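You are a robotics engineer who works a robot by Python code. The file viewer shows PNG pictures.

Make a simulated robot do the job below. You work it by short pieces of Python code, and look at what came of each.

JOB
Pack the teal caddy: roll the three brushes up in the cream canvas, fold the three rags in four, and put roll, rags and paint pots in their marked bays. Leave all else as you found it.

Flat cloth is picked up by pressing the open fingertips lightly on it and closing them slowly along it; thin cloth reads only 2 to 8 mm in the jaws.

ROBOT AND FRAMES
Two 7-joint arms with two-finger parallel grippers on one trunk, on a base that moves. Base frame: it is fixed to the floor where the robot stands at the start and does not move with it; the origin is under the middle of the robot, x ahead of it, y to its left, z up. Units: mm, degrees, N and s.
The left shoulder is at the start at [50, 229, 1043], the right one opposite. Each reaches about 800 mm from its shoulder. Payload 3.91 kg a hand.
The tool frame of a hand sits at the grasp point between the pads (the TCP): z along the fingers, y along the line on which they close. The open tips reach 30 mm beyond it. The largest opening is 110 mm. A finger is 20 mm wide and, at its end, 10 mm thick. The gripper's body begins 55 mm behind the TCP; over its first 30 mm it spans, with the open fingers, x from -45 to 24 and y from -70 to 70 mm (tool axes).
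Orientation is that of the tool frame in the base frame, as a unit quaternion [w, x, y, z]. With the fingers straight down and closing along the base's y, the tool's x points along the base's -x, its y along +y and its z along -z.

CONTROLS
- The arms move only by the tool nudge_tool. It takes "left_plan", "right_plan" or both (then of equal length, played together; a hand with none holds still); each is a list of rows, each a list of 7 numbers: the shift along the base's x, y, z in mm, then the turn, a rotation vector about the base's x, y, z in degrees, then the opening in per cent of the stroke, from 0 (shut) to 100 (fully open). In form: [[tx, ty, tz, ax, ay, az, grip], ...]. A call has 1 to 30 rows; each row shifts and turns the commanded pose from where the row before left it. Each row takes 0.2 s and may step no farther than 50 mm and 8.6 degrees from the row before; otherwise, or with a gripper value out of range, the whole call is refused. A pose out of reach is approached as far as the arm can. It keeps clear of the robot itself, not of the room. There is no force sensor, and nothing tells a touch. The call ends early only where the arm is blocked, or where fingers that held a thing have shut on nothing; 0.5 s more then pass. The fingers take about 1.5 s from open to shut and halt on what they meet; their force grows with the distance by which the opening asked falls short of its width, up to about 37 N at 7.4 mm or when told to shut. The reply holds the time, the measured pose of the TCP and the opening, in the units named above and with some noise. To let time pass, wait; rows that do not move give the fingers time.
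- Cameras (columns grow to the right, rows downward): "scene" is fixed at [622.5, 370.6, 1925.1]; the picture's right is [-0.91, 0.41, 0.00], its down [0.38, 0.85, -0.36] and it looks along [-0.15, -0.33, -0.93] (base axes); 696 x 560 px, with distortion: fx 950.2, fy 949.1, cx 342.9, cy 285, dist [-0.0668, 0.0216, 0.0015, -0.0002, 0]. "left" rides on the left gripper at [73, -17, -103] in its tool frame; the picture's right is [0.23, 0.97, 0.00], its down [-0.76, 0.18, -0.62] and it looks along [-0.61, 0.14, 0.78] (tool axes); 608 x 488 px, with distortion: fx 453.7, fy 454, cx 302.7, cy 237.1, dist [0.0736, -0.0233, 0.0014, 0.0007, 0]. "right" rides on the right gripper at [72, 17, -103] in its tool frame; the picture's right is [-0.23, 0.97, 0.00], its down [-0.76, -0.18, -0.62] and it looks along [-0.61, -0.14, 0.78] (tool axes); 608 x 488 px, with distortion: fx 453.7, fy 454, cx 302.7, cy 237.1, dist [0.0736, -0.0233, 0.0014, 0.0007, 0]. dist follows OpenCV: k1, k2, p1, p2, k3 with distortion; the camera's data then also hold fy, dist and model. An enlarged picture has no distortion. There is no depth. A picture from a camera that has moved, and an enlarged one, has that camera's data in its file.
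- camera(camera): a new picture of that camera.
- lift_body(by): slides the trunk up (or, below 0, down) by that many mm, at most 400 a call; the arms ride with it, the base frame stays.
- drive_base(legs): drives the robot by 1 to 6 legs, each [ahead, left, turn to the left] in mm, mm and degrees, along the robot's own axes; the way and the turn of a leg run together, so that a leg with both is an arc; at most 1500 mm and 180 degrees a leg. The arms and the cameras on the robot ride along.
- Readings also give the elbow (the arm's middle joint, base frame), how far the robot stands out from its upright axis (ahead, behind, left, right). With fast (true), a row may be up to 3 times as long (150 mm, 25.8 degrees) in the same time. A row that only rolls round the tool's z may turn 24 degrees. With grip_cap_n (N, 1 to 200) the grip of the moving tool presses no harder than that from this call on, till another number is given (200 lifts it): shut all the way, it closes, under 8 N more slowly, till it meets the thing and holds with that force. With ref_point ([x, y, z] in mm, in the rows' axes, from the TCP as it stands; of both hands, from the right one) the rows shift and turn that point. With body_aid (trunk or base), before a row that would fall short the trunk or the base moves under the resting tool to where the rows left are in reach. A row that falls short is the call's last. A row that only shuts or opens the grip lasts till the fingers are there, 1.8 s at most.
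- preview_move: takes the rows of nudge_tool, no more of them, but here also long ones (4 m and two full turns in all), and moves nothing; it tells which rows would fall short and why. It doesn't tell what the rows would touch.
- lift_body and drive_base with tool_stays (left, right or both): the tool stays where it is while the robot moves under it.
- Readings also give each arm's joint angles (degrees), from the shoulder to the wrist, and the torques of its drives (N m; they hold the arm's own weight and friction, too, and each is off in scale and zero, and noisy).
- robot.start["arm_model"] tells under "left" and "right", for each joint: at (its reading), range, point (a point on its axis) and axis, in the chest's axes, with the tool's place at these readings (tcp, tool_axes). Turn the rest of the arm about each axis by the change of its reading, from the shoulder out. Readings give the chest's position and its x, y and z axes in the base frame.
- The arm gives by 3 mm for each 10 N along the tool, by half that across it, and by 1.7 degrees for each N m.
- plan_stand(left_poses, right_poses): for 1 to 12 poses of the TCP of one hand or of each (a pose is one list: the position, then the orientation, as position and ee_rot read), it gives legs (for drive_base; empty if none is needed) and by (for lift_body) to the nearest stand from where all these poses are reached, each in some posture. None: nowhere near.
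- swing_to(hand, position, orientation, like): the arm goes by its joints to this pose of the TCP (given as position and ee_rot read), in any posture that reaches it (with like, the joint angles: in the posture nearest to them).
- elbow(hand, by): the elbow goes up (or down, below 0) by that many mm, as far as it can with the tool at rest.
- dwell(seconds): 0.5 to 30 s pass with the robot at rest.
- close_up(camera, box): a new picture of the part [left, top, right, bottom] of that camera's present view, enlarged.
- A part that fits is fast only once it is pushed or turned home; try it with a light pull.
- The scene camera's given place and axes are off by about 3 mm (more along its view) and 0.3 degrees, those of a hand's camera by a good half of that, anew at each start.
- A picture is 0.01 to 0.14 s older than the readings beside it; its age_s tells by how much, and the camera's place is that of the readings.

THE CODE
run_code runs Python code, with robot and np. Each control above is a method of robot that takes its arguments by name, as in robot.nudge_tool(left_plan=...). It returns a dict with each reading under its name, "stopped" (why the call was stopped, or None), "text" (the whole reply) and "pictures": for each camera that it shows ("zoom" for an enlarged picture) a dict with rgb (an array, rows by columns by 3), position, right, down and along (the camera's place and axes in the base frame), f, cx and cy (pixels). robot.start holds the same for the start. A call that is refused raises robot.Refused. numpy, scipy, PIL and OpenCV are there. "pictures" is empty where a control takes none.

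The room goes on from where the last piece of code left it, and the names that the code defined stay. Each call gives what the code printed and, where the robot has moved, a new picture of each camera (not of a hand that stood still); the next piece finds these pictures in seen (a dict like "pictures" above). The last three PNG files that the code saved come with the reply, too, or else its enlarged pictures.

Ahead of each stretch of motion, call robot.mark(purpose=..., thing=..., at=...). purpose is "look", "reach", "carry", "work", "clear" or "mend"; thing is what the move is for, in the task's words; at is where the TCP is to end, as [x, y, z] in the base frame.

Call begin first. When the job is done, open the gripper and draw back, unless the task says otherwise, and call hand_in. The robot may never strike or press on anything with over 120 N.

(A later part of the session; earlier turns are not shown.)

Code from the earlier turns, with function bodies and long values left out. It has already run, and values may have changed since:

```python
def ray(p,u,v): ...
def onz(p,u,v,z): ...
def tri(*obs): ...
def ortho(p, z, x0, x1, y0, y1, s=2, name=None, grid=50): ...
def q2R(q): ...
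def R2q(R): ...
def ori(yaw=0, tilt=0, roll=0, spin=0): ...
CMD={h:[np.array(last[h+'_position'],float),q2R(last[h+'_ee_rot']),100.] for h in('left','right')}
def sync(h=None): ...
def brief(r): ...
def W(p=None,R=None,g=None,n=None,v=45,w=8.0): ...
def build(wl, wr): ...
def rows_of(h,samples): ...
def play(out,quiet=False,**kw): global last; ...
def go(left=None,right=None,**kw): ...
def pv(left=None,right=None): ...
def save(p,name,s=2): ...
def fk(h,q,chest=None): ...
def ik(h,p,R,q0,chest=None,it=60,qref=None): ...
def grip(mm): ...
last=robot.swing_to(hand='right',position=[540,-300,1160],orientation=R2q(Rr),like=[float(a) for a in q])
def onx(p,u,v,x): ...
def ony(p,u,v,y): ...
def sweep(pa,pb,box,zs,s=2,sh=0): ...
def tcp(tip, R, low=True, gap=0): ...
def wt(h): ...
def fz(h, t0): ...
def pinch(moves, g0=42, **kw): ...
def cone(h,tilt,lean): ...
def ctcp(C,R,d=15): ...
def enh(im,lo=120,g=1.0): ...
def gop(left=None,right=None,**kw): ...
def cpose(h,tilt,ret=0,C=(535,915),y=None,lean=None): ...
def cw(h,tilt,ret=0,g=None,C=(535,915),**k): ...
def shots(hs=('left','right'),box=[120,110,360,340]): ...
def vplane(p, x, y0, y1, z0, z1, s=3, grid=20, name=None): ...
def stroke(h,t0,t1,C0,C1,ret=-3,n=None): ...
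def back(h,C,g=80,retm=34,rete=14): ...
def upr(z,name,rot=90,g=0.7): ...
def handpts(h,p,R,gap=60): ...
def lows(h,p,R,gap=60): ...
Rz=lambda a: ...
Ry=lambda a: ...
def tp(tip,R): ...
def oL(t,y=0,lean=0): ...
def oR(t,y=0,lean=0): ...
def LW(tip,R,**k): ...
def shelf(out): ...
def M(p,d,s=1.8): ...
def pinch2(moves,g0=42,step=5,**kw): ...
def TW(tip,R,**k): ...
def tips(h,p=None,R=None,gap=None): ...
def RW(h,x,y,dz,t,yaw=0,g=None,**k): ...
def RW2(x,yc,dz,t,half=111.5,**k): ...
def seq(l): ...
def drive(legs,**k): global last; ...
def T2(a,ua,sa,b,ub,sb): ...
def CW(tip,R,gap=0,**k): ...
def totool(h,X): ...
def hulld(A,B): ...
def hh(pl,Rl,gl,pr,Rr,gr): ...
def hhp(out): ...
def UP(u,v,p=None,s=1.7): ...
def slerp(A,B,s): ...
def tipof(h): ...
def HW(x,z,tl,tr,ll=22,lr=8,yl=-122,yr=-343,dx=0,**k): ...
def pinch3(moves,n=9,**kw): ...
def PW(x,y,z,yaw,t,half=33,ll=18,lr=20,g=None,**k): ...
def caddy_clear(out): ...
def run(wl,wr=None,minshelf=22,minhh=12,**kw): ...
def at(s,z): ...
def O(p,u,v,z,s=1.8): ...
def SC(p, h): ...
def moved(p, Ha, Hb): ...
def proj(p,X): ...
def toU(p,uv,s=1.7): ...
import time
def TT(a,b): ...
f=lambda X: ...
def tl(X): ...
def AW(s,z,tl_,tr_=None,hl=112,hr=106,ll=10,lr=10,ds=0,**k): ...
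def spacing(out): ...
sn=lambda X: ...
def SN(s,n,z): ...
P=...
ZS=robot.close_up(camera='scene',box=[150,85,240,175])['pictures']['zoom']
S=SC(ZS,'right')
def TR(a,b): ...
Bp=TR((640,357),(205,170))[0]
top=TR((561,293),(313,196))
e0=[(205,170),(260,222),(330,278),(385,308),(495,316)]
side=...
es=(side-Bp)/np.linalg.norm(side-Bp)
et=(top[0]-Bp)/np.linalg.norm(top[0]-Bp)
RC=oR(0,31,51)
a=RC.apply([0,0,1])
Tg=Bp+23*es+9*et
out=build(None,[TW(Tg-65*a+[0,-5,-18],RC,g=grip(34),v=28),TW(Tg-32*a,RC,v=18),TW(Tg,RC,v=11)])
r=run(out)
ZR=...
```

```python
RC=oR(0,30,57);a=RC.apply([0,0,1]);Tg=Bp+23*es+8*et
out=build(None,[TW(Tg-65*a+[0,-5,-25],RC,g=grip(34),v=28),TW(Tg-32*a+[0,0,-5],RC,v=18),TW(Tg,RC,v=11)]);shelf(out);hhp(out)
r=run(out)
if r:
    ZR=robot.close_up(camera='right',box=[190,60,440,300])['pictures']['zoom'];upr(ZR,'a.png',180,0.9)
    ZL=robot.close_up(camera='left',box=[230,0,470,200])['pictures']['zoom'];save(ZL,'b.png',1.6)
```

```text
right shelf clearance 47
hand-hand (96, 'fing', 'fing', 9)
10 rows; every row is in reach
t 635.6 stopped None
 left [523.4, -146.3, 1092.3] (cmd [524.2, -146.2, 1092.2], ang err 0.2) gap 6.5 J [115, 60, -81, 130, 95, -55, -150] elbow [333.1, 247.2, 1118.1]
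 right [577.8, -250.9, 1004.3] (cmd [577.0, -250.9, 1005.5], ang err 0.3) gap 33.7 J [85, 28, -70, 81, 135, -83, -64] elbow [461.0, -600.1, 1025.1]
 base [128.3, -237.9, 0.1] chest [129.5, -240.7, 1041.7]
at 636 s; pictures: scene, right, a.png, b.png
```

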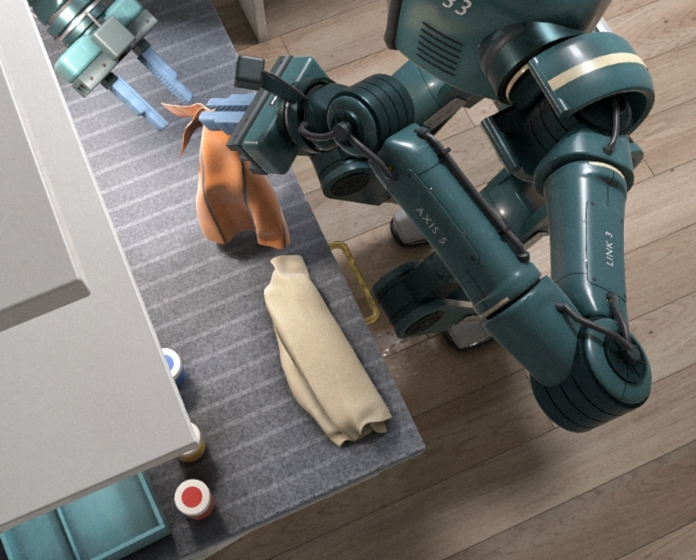

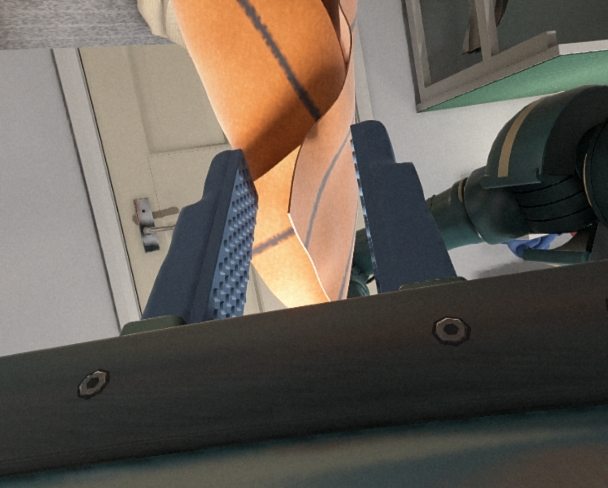

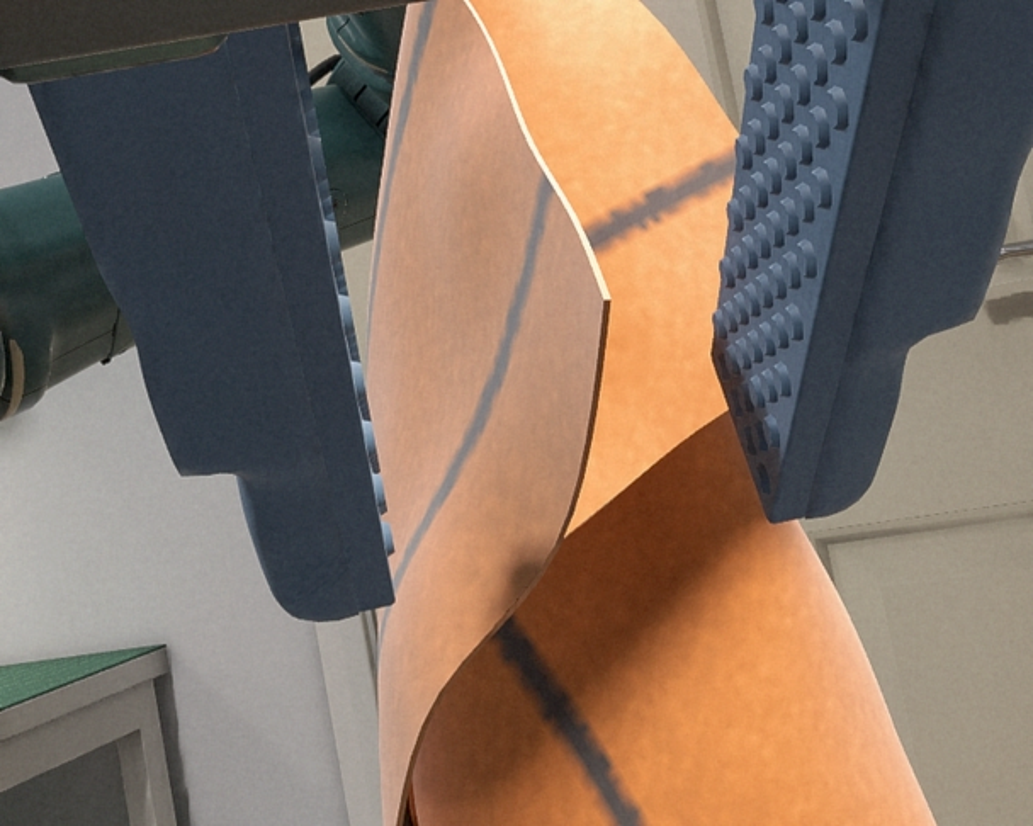

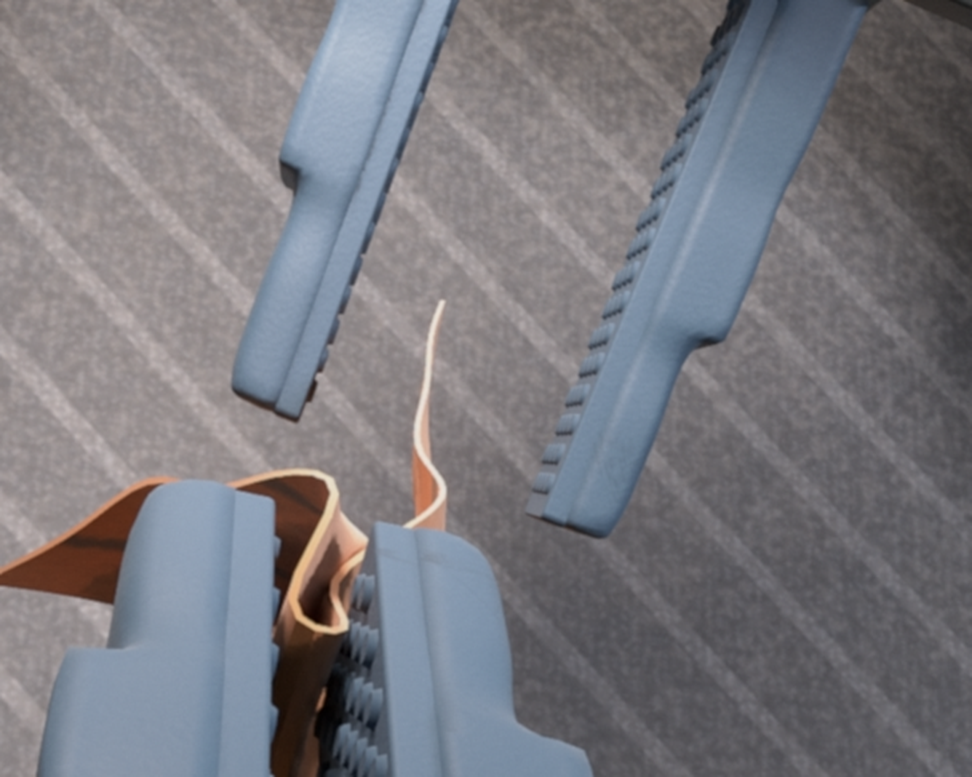

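```python
p0,R0_,g0=CMD['right']
r=play({'right':[(p0,R0_,0)]})
if 1.3<last['right_finger_gap']<2.3:
    robot.mark(purpose='mend',thing='orange rag (hang it from a corner)',at=[560,-260,1145])
    wl=[TW((535,-165,1062),oL(0,-138,-55),v=22),TW((535,-178,1045),oL(0,-135,-55),v=22),W(g=grip(34),n=2),TW((500,-125,1062),oL(0,-125,-45),v=25),TW((500,-60,1030),oL(0,-55,15),v=35),TW((520,-65,950),oL(0,5,60),g=grip(28),v=35)]
    wr=[TW((580,-238,1045),oR(20,32,32),v=22),TW((580,-243,1112),oR(42,35,0),v=22),W(),TW((578,-250,1122),oR(45,35,-6)),TW((575,-255,1128),oR(45,35,-10)),W()]
    out=build(wl,wr);shelf(out);hhp(out);spacing(out);pv(out)
```

```text
t 636.4 stopped None
 left [523.4, -146.3, 1092.3] (cmd [524.2, -146.2, 1092.2], ang err 0.2) gap 6.5 J [115, 60, -81, 130, 95, -55, -150] elbow [333.1, 247.2, 1118.1]
 right [577.9, -250.5, 1005.5] (cmd [577.0, -250.9, 1005.5], ang err 0.3) gap 1.7 J [85, 28, -70, 81, 135, -83, -64] elbow [461.0, -600.1, 1025.1]
 base [128.3, -237.9, 0.1] chest [129.5, -240.8, 1041.7]
left shelf clearance 49
right shelf clearance 5
hand-hand (66, 'fing', 'fing', 5)
[100, 93, 88, 87, 84, 84, 88, 94, 104, 104, 104, 120, 139, 159, 165, 172, 178, 185, 191, 198, 204, 210, 215, 221, 226, 231, 233, 236, 239, 242, 246, 249, 253, 257, 261, 266]
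36 rows; every row is in reach
at 636 s; pictures: scene, right
```

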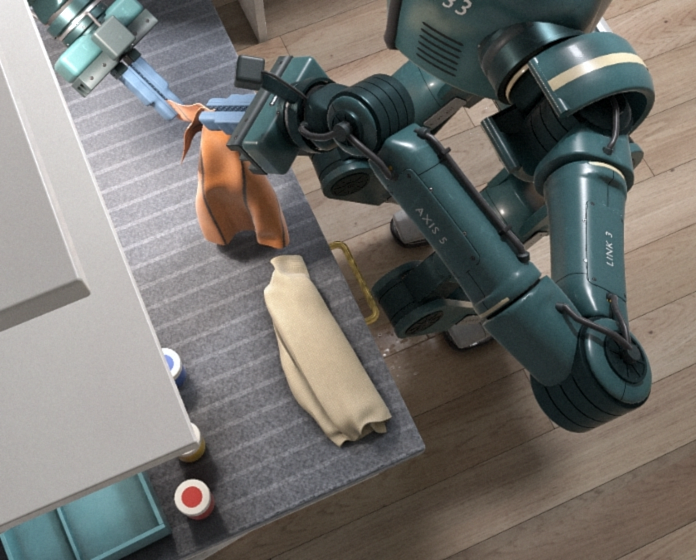

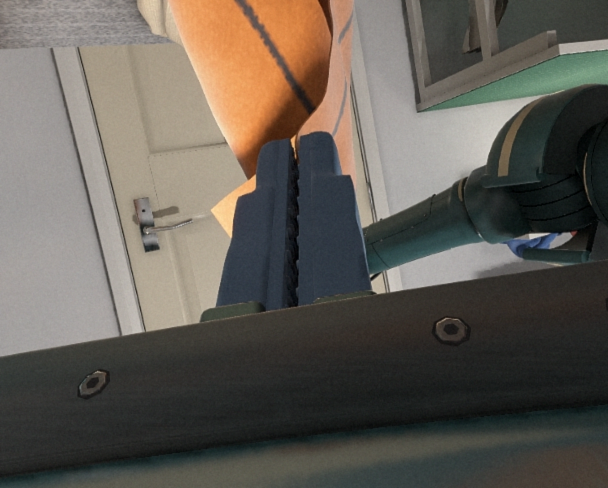

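```python
wl=[TW((530,-160,1066),oL(0,-138,-55),v=22),TW((530,-178,1045),oL(0,-135,-55),v=22),W(g=grip(34),n=2),TW((497,-125,1062),oL(0,-115,-38),v=25,w=8.5),TW((500,-60,1030),oL(0,-55,15),v=35,w=8.5),TW((520,-65,950),oL(0,5,60),g=grip(28),v=35,w=8.5)]
wr=[TW((565,-245,1030),oR(35,25,34),v=22),TW((572,-243,1110),oR(46,32,2),v=22),W(),TW((574,-250,1122),oR(46,35,-6)),TW((575,-255,1128),oR(45,35,-10)),W()]
out=build(wl,wr);shelf(out);hhp(out);spacing(out)
r=run(out)
```

```text
left shelf clearance 49
right shelf clearance 37
hand-hand (67, 'fing', 'fing', 7)
[107, 104, 101, 100, 99, 99, 89, 85, 90, 101, 101, 101, 114, 128, 143, 159, 166, 174, 182, 190, 197, 204, 211, 218, 225, 231, 234, 237, 240, 244, 247, 252, 256, 261, 266]
35 rows; every row is in reach
t 645.0 stopped None
 left [516.9, -38.7, 965.3] (cmd [517.7, -39.1, 965.0], ang err 0.3) gap 27.5 J [103, 80, -101, 118, 145, -54, -65] elbow [250.0, 291.1, 1054.9]
 right [555.4, -262.9, 1148.5] (cmd [554.9, -262.7, 1148.9], ang err 0.3) gap 1.7 J [124, 29, -79, 111, 86, -84, -34] elbow [411.0, -600.0, 1203.1]
 base [128.3, -237.9, 0.1] chest [129.8, -240.8, 1042.3]
at 645 s; pictures: scene, right, left
```

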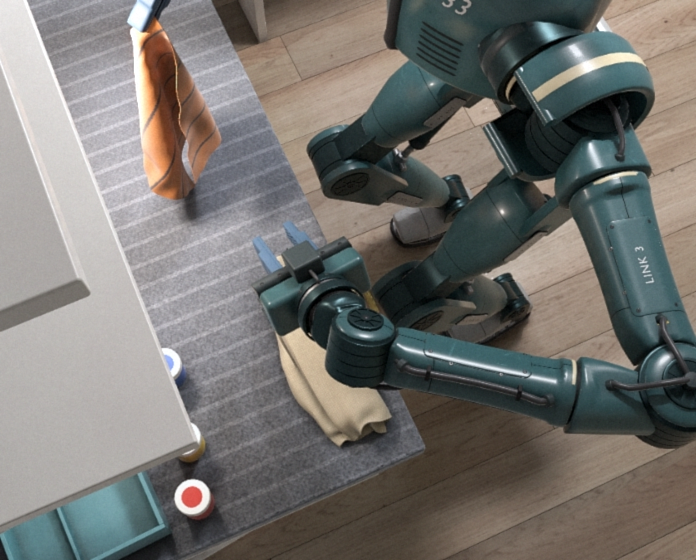

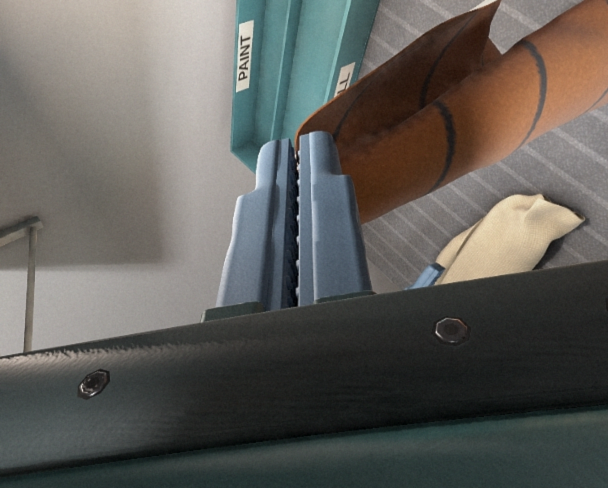

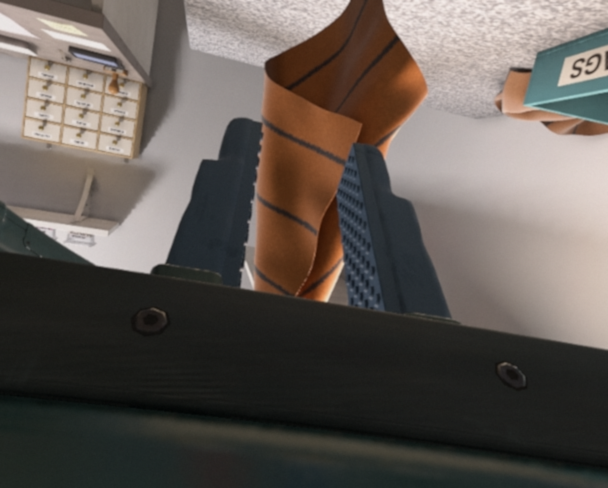

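```python
time.sleep(2)
P=shots(box=[100,0,340,240])
```

```text
at 646 s; pictures: a.png, b.png, c.png
```

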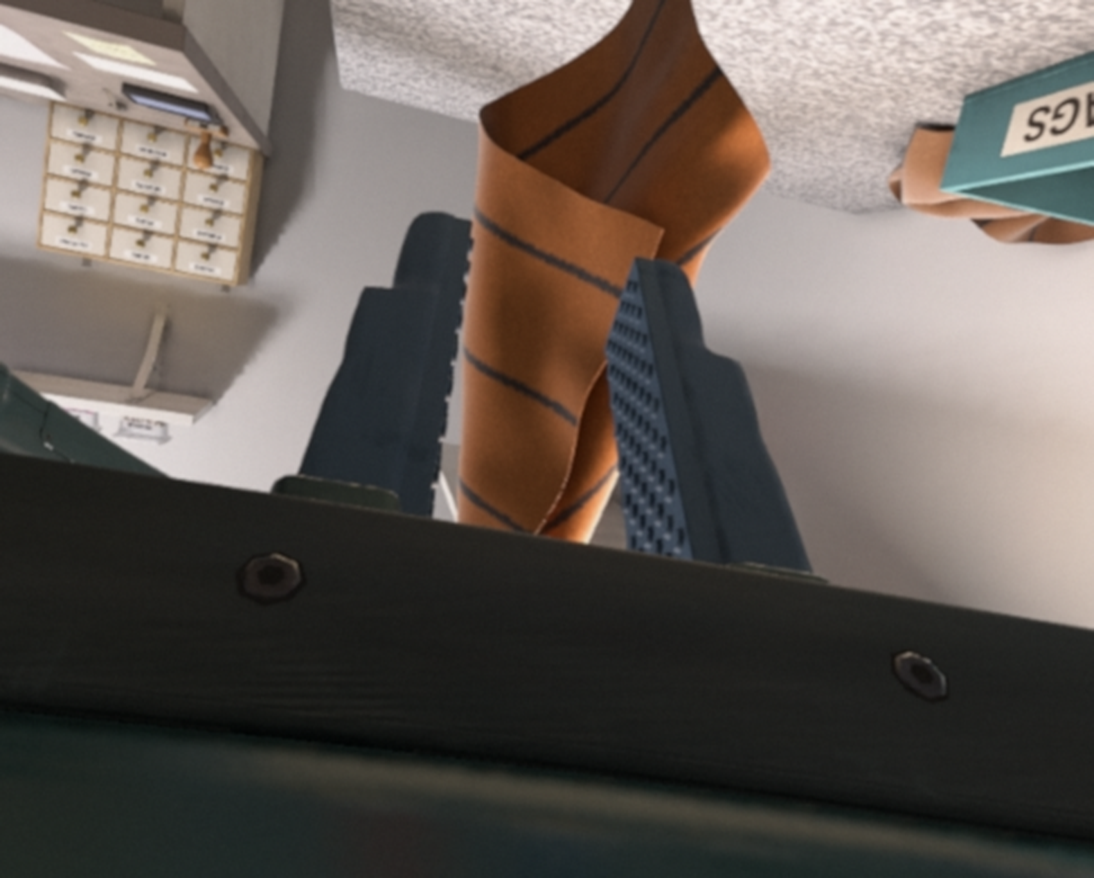

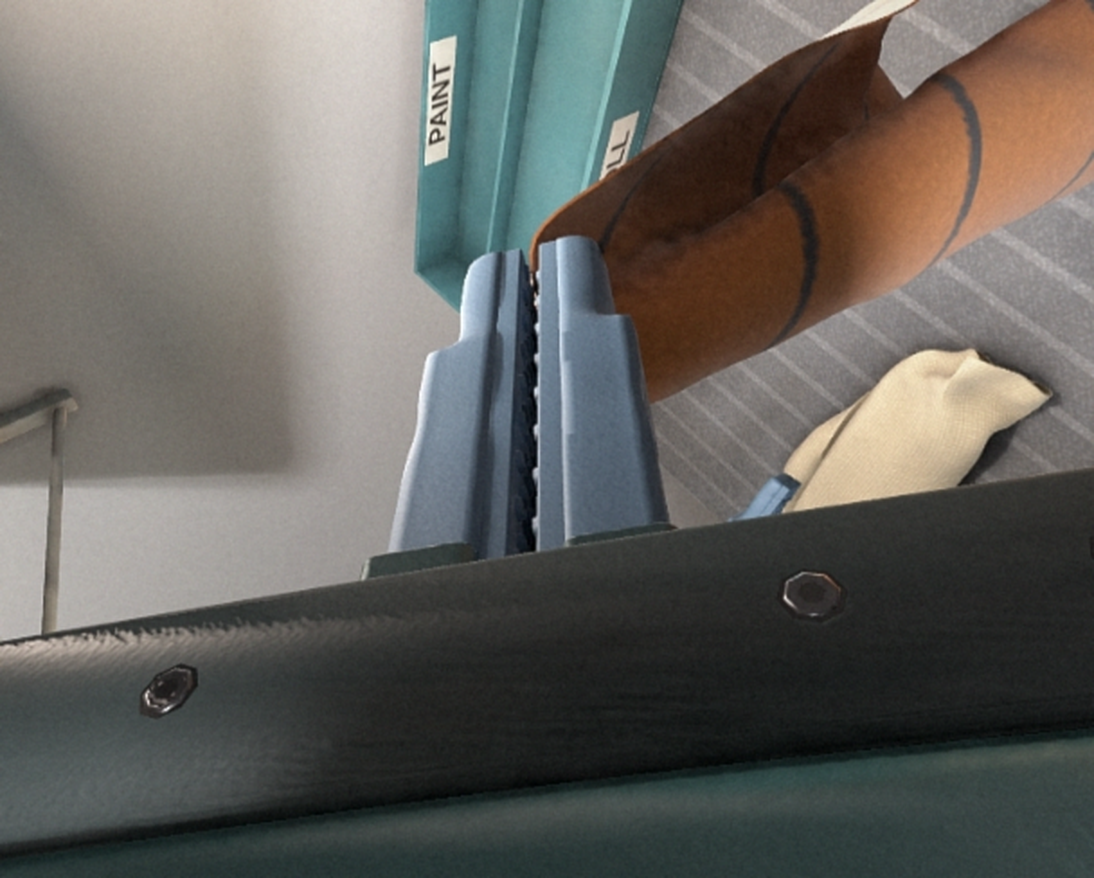

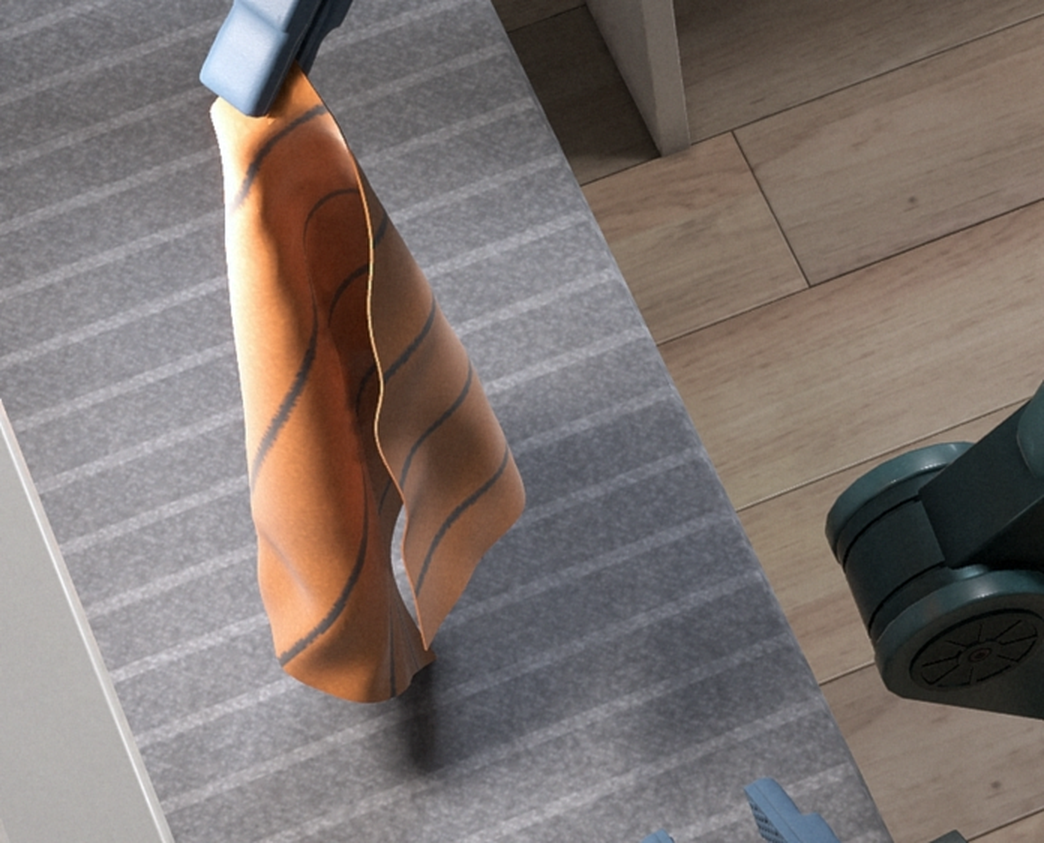

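```python
S=SC(P['z'],'left');L=P['left']
Ap,e=T2(L,(663,230),1.8,S,(427,650),1.5);print('A',Ap,e)
print('stripe2 edge',T2(L,(578,422),1.8,S,(402,480),1.5))
e0=[(427,650),(460,595),(490,553),(515,525),(525,505)]
for q in[(610,205),(560,180),(520,158)]:
    best=min((T2(L,q,1.8,S,np.array(a)*(1-s)+np.array(b)*s,1.5) for a,b in zip(e0,e0[1:]) for s in np.arange(0,1,.05)),key=lambda t:t[1][0]);print(q,best)
print('fold stripe',T2(L,(720,70),1.8,S,(392,697),1.5),T2(L,(770,160),1.8,S,(300,680),1.5))
```

```text
A [ 576.4 -177.   921. ] [0.3, 0.3]
stripe2 edge (array([ 566.3, -199.8,  991.1]), [1.5, 1.5])
(610, 205) (array([ 561.5, -192.7,  914.8]), [0.1, 0.1])
(560, 180) (array([ 545.9, -207.7,  908.3]), [0.0, 0.0])
(520, 158) (array([ 532.4, -219.1,  902.4]), [0.1, 0.1])
fold stripe (array([ 591.3, -196. ,  863.2]), [0.4, 0.4]) (array([ 619.6, -203.3,  885.7]), [0.0, 0.0])
at 646 s; pictures: none, as the robot has not moved
```

```python
Hr0=(np.array(last['right_position']),q2R(last['right_ee_rot']));L0=L
t0=tipof('right');tipR=t0+[0,0,0];RH=oR(45,68,-10);Rm=Rz(33)
f=lambda X:tipR+Rm.apply(np.array(X)-t0)
A1=f(Ap);es=Rm.apply([-0.68,-0.68,-0.28]);et=Rm.apply([-0.14,-0.31,0.94]);print(A1.round(1),es.round(2))
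RC=oL(0,-10,72);a=RC.apply([0,0,1]);Tg=A1+23*es+9*et
robot.mark(purpose='reach',thing='orange rag (next corner)',at=list((Tg-30*a).round()))
out=build([TW(Tg-65*a,RC,g=grip(32),w=5)],[TW(tipR,RH,w=4)]);shelf(out);hhp(out)
r=run(out)
time.sleep(2.5)
ZL=robot.close_up(camera='left',box=[170,20,430,300])['pictures']['zoom'];upr(ZL,'a.png',180,0.8)
ZS=robot.close_up(camera='scene',box=[140,90,280,230])['pictures']['zoom'];save(ZS,'b.png',1.5)
print(toU(ZL,proj(ZL,A1)),proj(SC(ZS,'left'),A1)*1.5)
```

```text
[ 533.7 -188.8  921. ] [-0.2  -0.94 -0.28]
left shelf clearance 170
right shelf clearance 56
hand-hand (194, 'body', 'fing', 8)
9 rows; every row is in reach
t 648.0 stopped None
 left [544.2, -124.9, 951.9] (cmd [545.2, -124.5, 952.4], ang err 0.4) gap 30.6 J [88, 61, -93, 105, 159, -56, -83] elbow [348.2, 248.9, 1032.3]
 right [562.6, -272.8, 1148.1] (cmd [562.3, -272.4, 1148.9], ang err 0.4) gap 1.7 J [113, 37, -70, 106, 101, -73, -76] elbow [415.1, -642.3, 1145.0]
 base [128.3, -237.9, 0.1] chest [129.5, -240.7, 1038.6]
[485. 631.] [592.25999605 446.02833627]
at 651 s; pictures: scene, right, left, a.png, b.png
```

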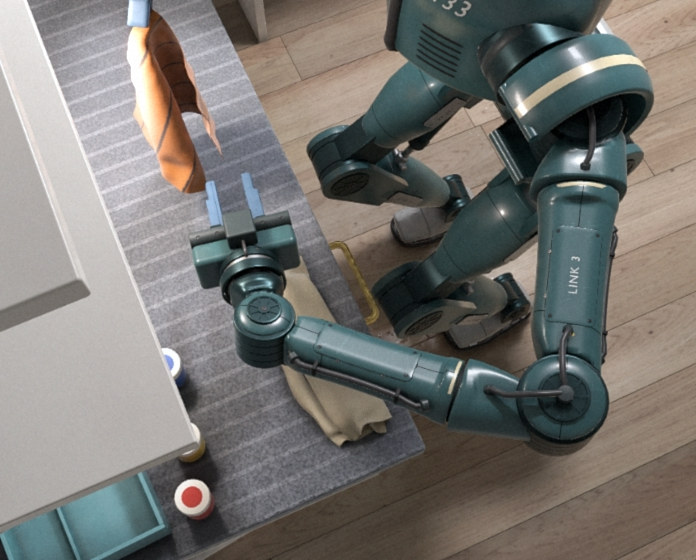

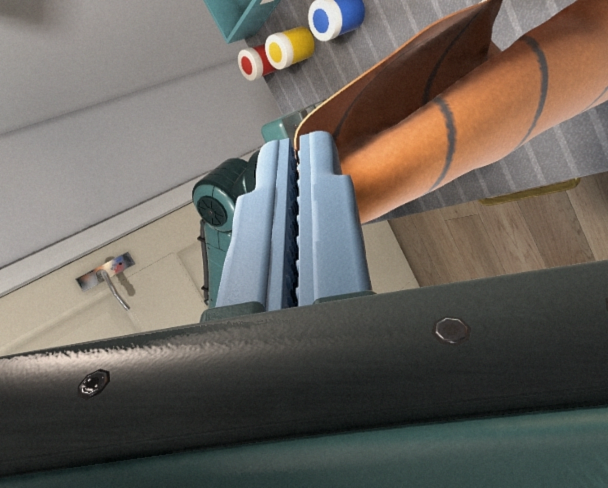

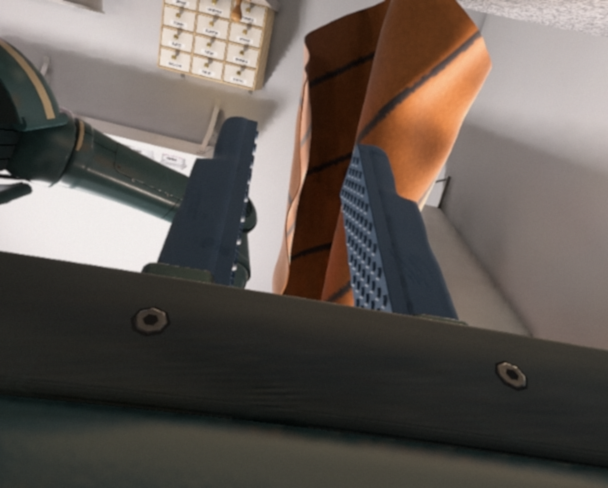

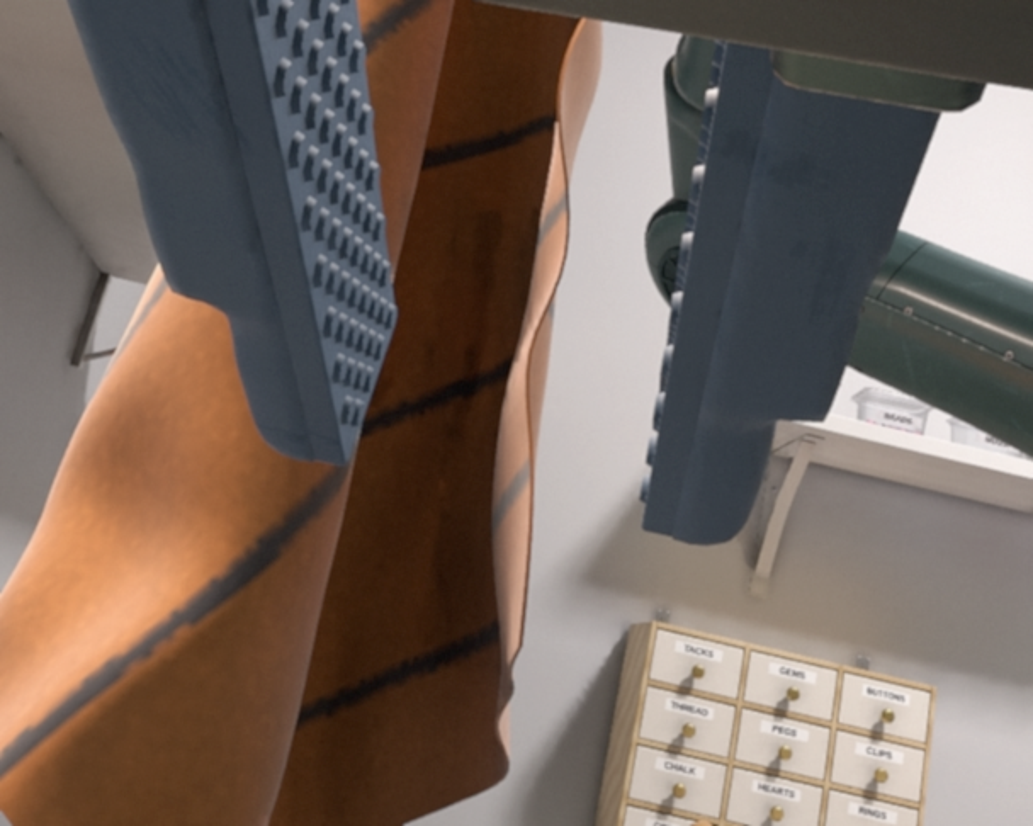

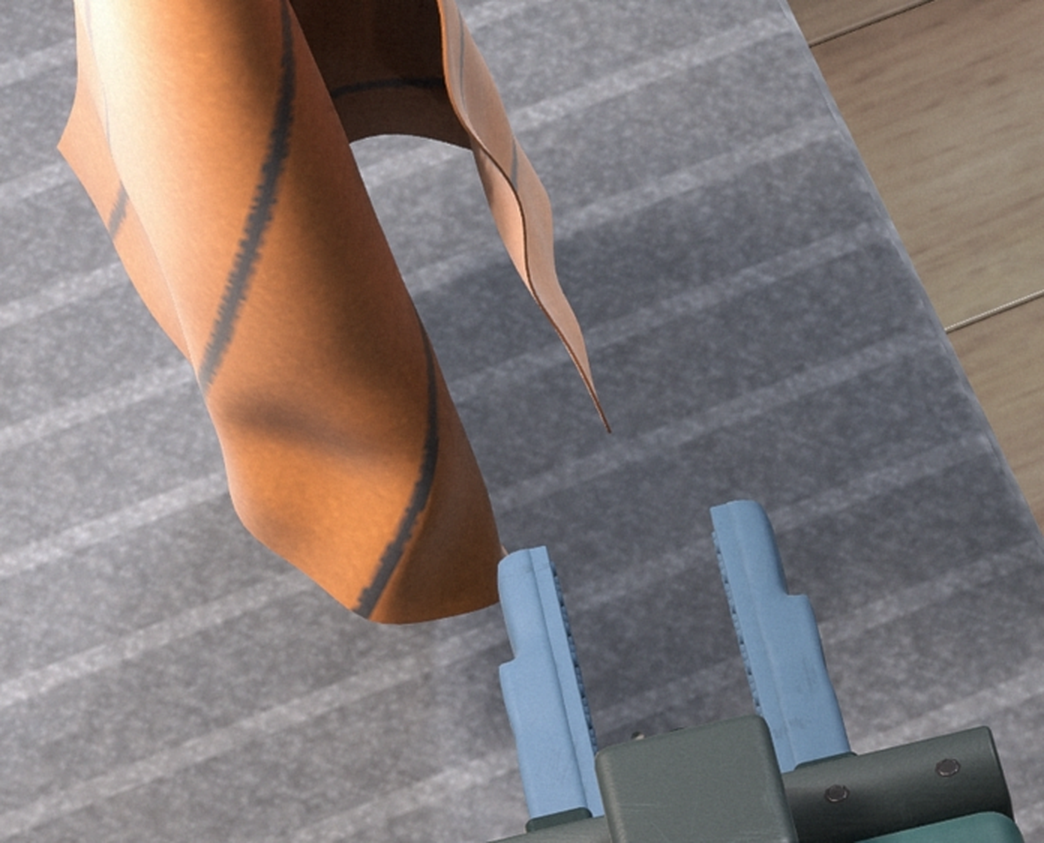

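```python
A1,e=tri((ZL,*UP(521,645,ZL)),(SC(ZS,'left'),610/1.5,433/1.5));print(A1,e)
es=np.array([-0.03,-0.955,-0.29]);Tg=A1+23*es+9*et
RC=oL(0,-6,72);a=RC.apply([0,0,1])
r=run([TW(Tg-35*a,RC,g=grip(23),v=16),TW(Tg,RC,v=10)])
Z2=robot.close_up(camera='left',box=[200,40,420,260])['pictures']['zoom'];upr(Z2,'a.png',180,0.8)
ZS=robot.close_up(camera='scene',box=[170,100,270,200])['pictures']['zoom'];save(ZS,'b.png',1.5)
```

```text
[ 528.9 -190.4  920.4] [0.4, 0.4]
7 rows; every row is in reach
t 653.0 stopped None
 left [530.8, -187.1, 931.3] (cmd [531.7, -187.0, 931.5], ang err 0.2) gap 23.5 J [76, 55, -83, 112, 146, -42, -72] elbow [368.0, 232.0, 999.9]
 right [562.6, -272.8, 1148.5] (cmd [562.3, -272.4, 1148.9], ang err 0.4) gap 1.7 J [113, 38, -71, 107, 100, -73, -76] elbow [415.1, -642.9, 1148.1]
 base [128.3, -237.9, 0.1] chest [129.6, -240.6, 1042.6]
at 653 s; pictures: scene, left, a.png, b.png
```

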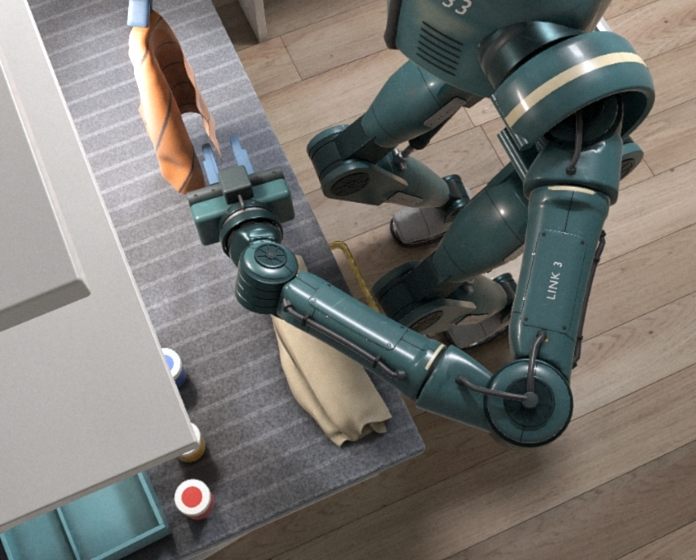

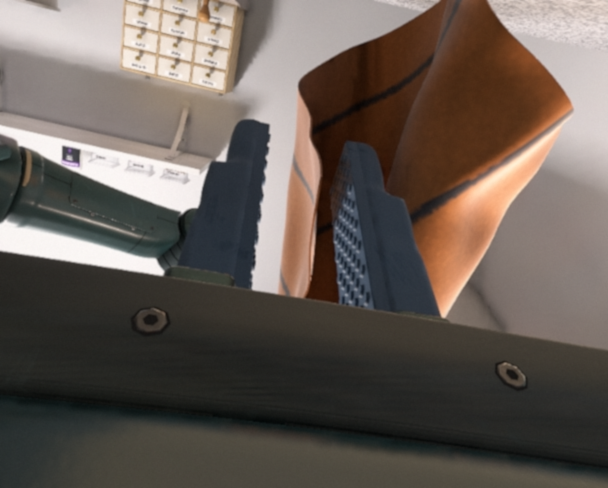

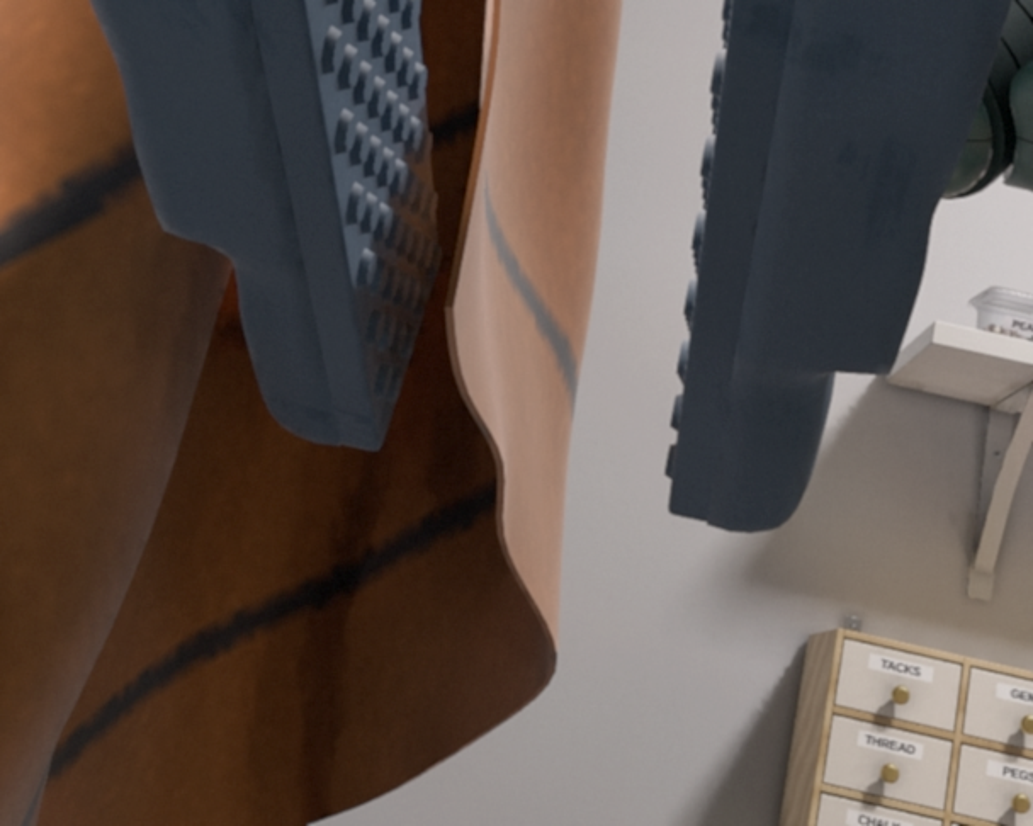

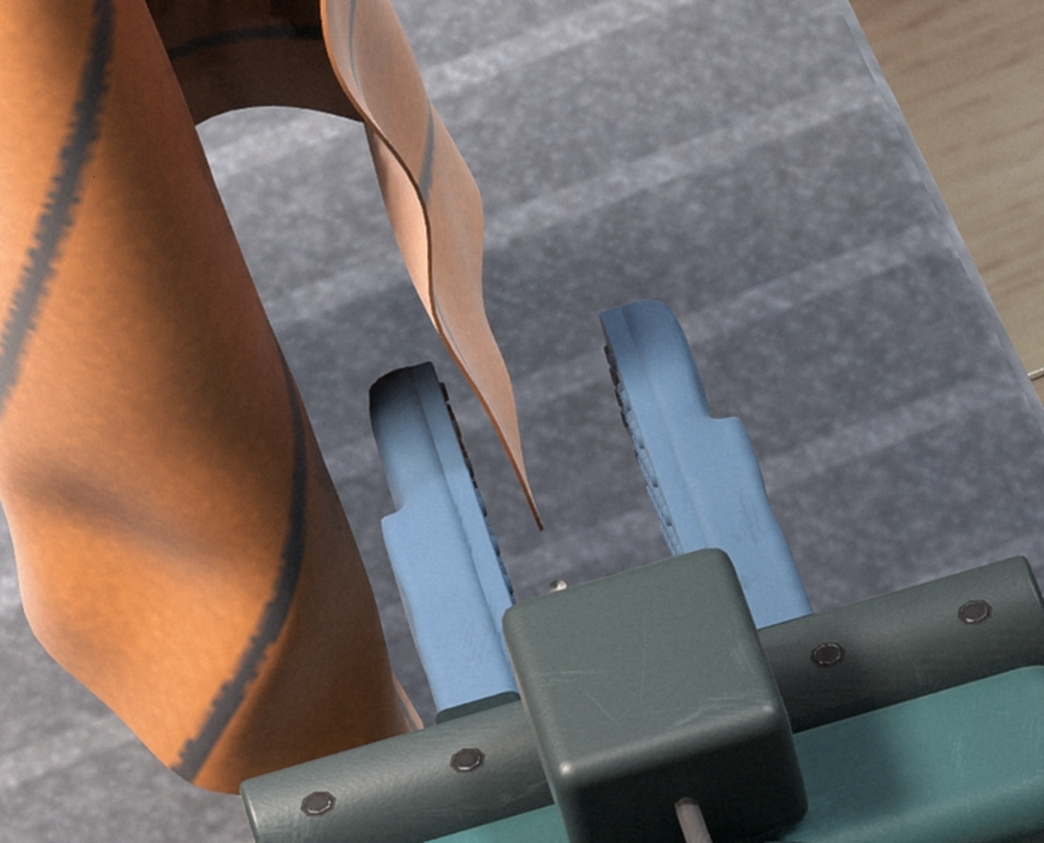

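```python
p0,R0_,g0=CMD['left']
r=play({'left':[(p0,R0_,0)]})
if 1.3<last['left_finger_gap']<2.3:
    robot.mark(purpose='work',thing='orange rag (spread it)',at=[615,-115,1078])
    K=dict(hl=115,hr=110,ll=4,lr=17)
    a1,b1=AW(20,1085,48,hl=112,hr=107,ll=8,lr=14,v=22,w=6.5)
    wl=[TW((535,-172,975),oL(5,-4,56),v=22,w=6.5),TW((548,-140,1035),oL(25,6,32),v=22,w=6.5),a1]
    wr=[TW((592,-278,1120),oR(45,52,-3),v=22),TW((615,-308,1103),oR(46,35,6),v=22),b1]
    a2,b2=seq([AW(60,1070,55,v=14,**K),AW(85,1062,59,v=10,**K),AW(90,1060,60,n=2,**K)])
    out=build(wl+a2,wr+b2);shelf(out);spacing(out)
    r=run(out)
    if r: P=shots(box=[20,0,320,280])
```

```text
t 654.4 stopped None
 left [530.8, -186.9, 931.2] (cmd [531.7, -187.0, 931.5], ang err 0.2) gap 1.7 J [76, 55, -84, 112, 146, -42, -72] elbow [367.0, 232.1, 999.9]
 right [562.5, -272.7, 1148.5] (cmd [562.3, -272.4, 1148.9], ang err 0.4) gap 1.7 J [113, 38, -71, 107, 100, -73, -76] elbow [415.1, -642.9, 1148.1]
 base [128.3, -237.9, 0.1] chest [129.6, -240.6, 1042.6]
left shelf clearance 88
right shelf clearance 42
[205, 197, 191, 188, 186, 184, 184, 186, 189, 193, 195, 197, 200, 204, 208, 213, 219, 221, 222, 224, 225, 225, 225, 225, 225, 225]
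26 rows; every row is in reach
t 660.1 stopped None
 left [615.3, -109.0, 1075.7] (cmd [614.8, -108.8, 1076.0], ang err 0.2) gap 1.7 J [133, 33, -109, 122, 63, -86, 14] elbow [382.0, 141.1, 1221.1]
 right [689.1, -333.2, 1072.6] (cmd [688.7, -332.8, 1073.3], ang err 0.4) gap 1.7 J [99, 46, -78, 106, 72, -50, -48] elbow [405.0, -680.1, 1080.9]
 base [128.3, -237.9, 0.1] chest [129.8, -240.6, 1042.1]
at 661 s; pictures: scene, right, left, a.png, b.png, c.png
```

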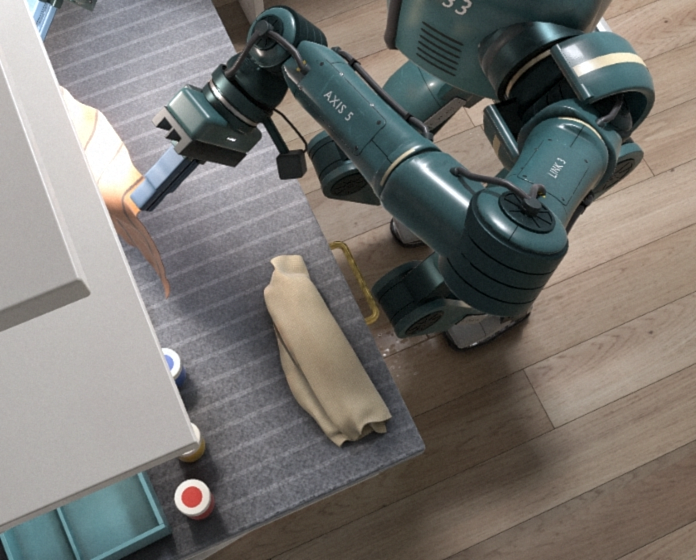

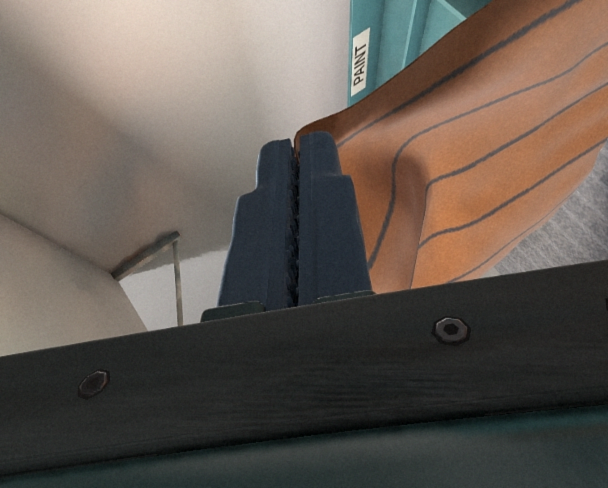

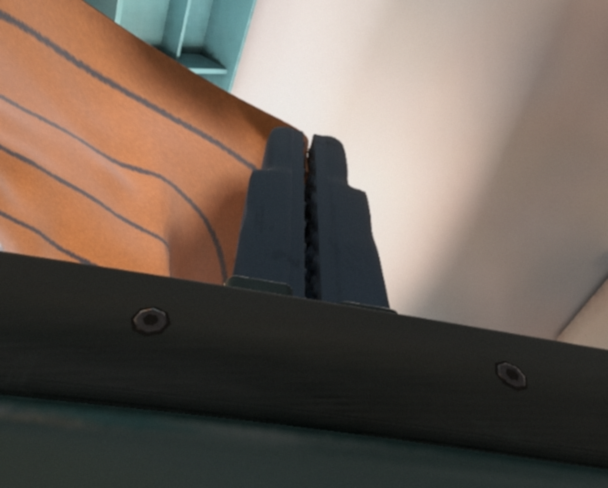

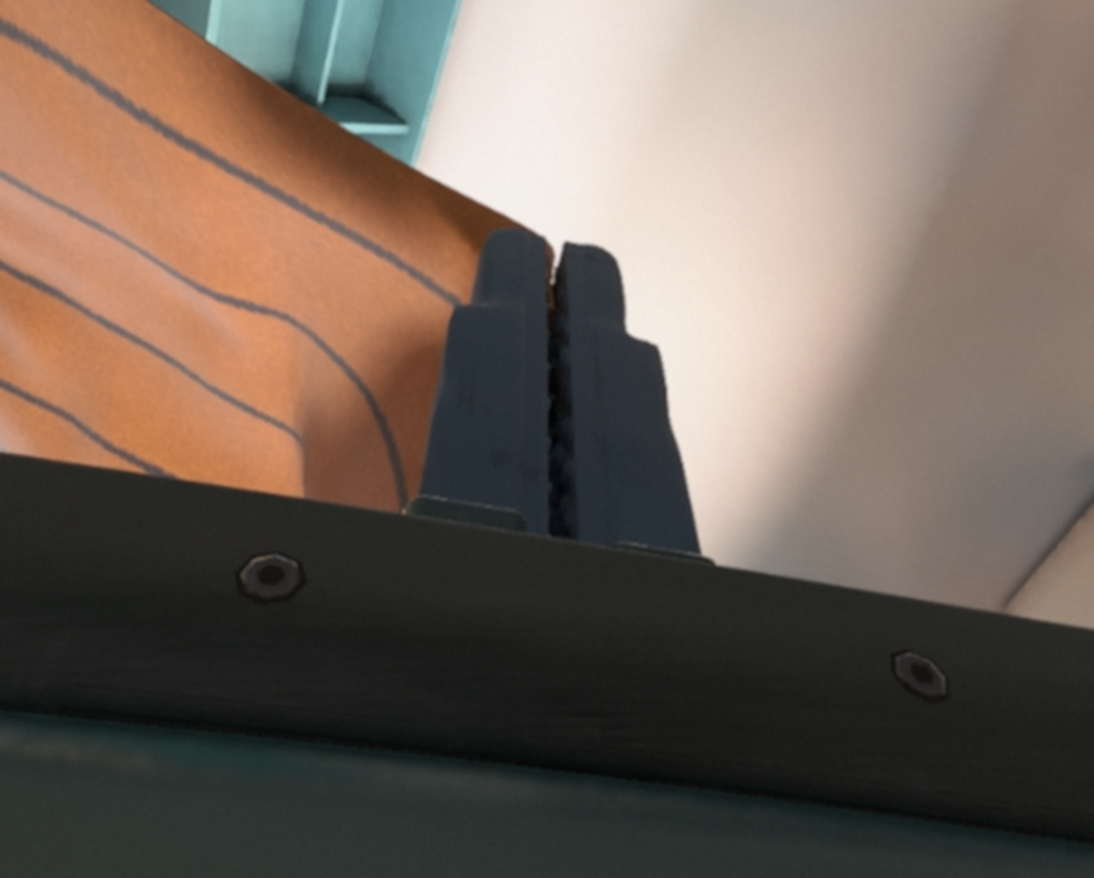

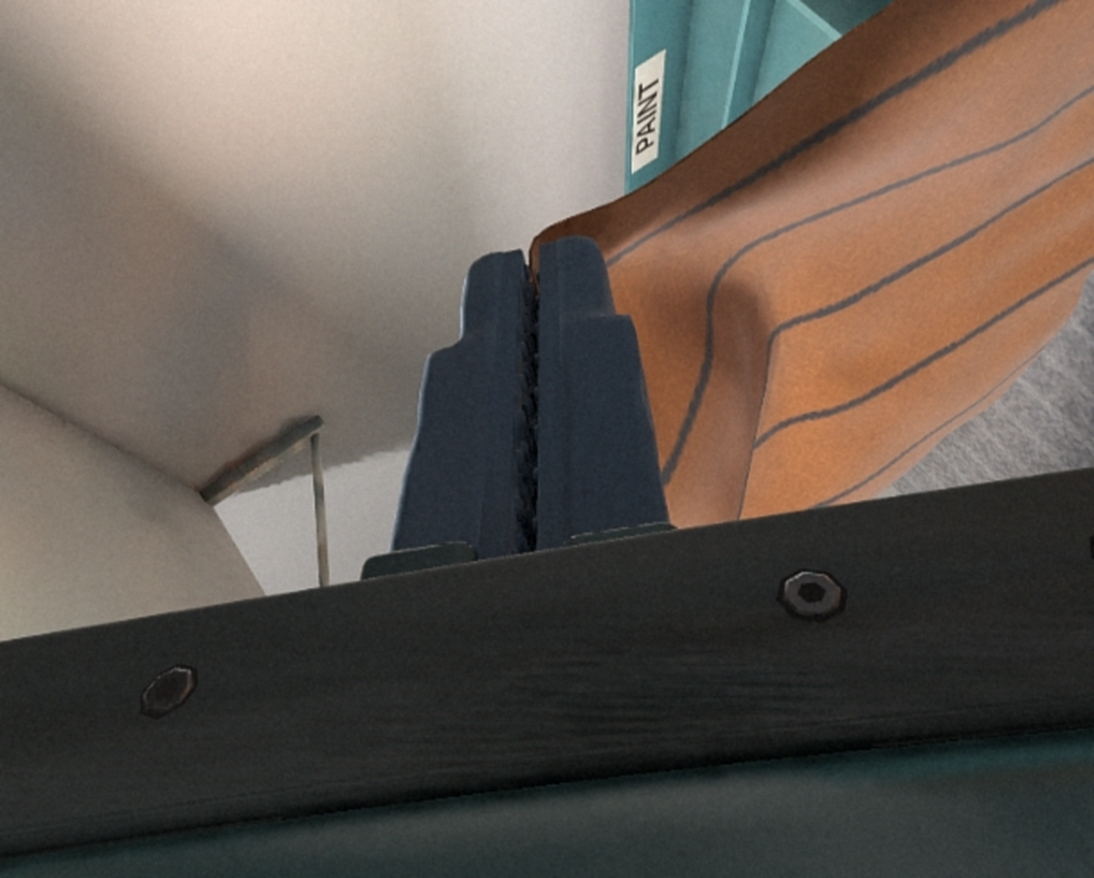

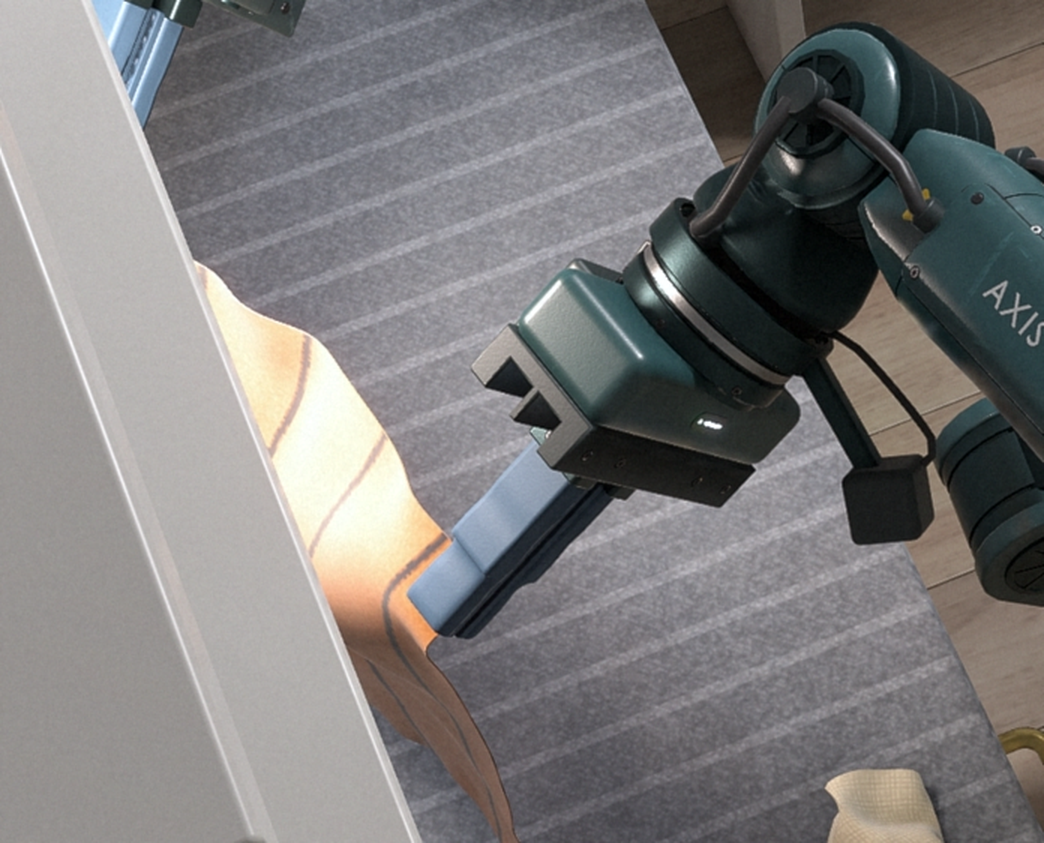

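```python
robot.mark(purpose='work',thing='orange rag (first fold)',at=[470,-155,915])
K=dict(hl=118,hr=112,ll=4,lr=17)
lay=[AW(84,1048,59,n=2,**K),AW(53,1017,52,v=14,**K),AW(-7,958,38,v=20,**K),AW(-76,887,18,v=20,**K)]
r=run(*seq(lay))
if r: P=shots(box=[60,60,340,300])
```

```text
14 rows; every row is in reach
t 664.1 stopped None
 left [472.6, -152.3, 916.4] (cmd [471.8, -152.1, 916.5], ang err 0.3) gap 1.7 J [118, 32, -104, 133, 90, -80, 27] elbow [424.2, 136.1, 1165.0]
 right [546.1, -381.6, 912.6] (cmd [546.6, -381.1, 913.3], ang err 0.3) gap 1.7 J [94, 56, -86, 121, 94, -71, -45] elbow [370.0, -715.0, 1055.9]
 base [128.3, -237.9, 0.1] chest [129.7, -240.5, 1042.4]
at 665 s; pictures: scene, right, left, a.png, b.png, c.png
```

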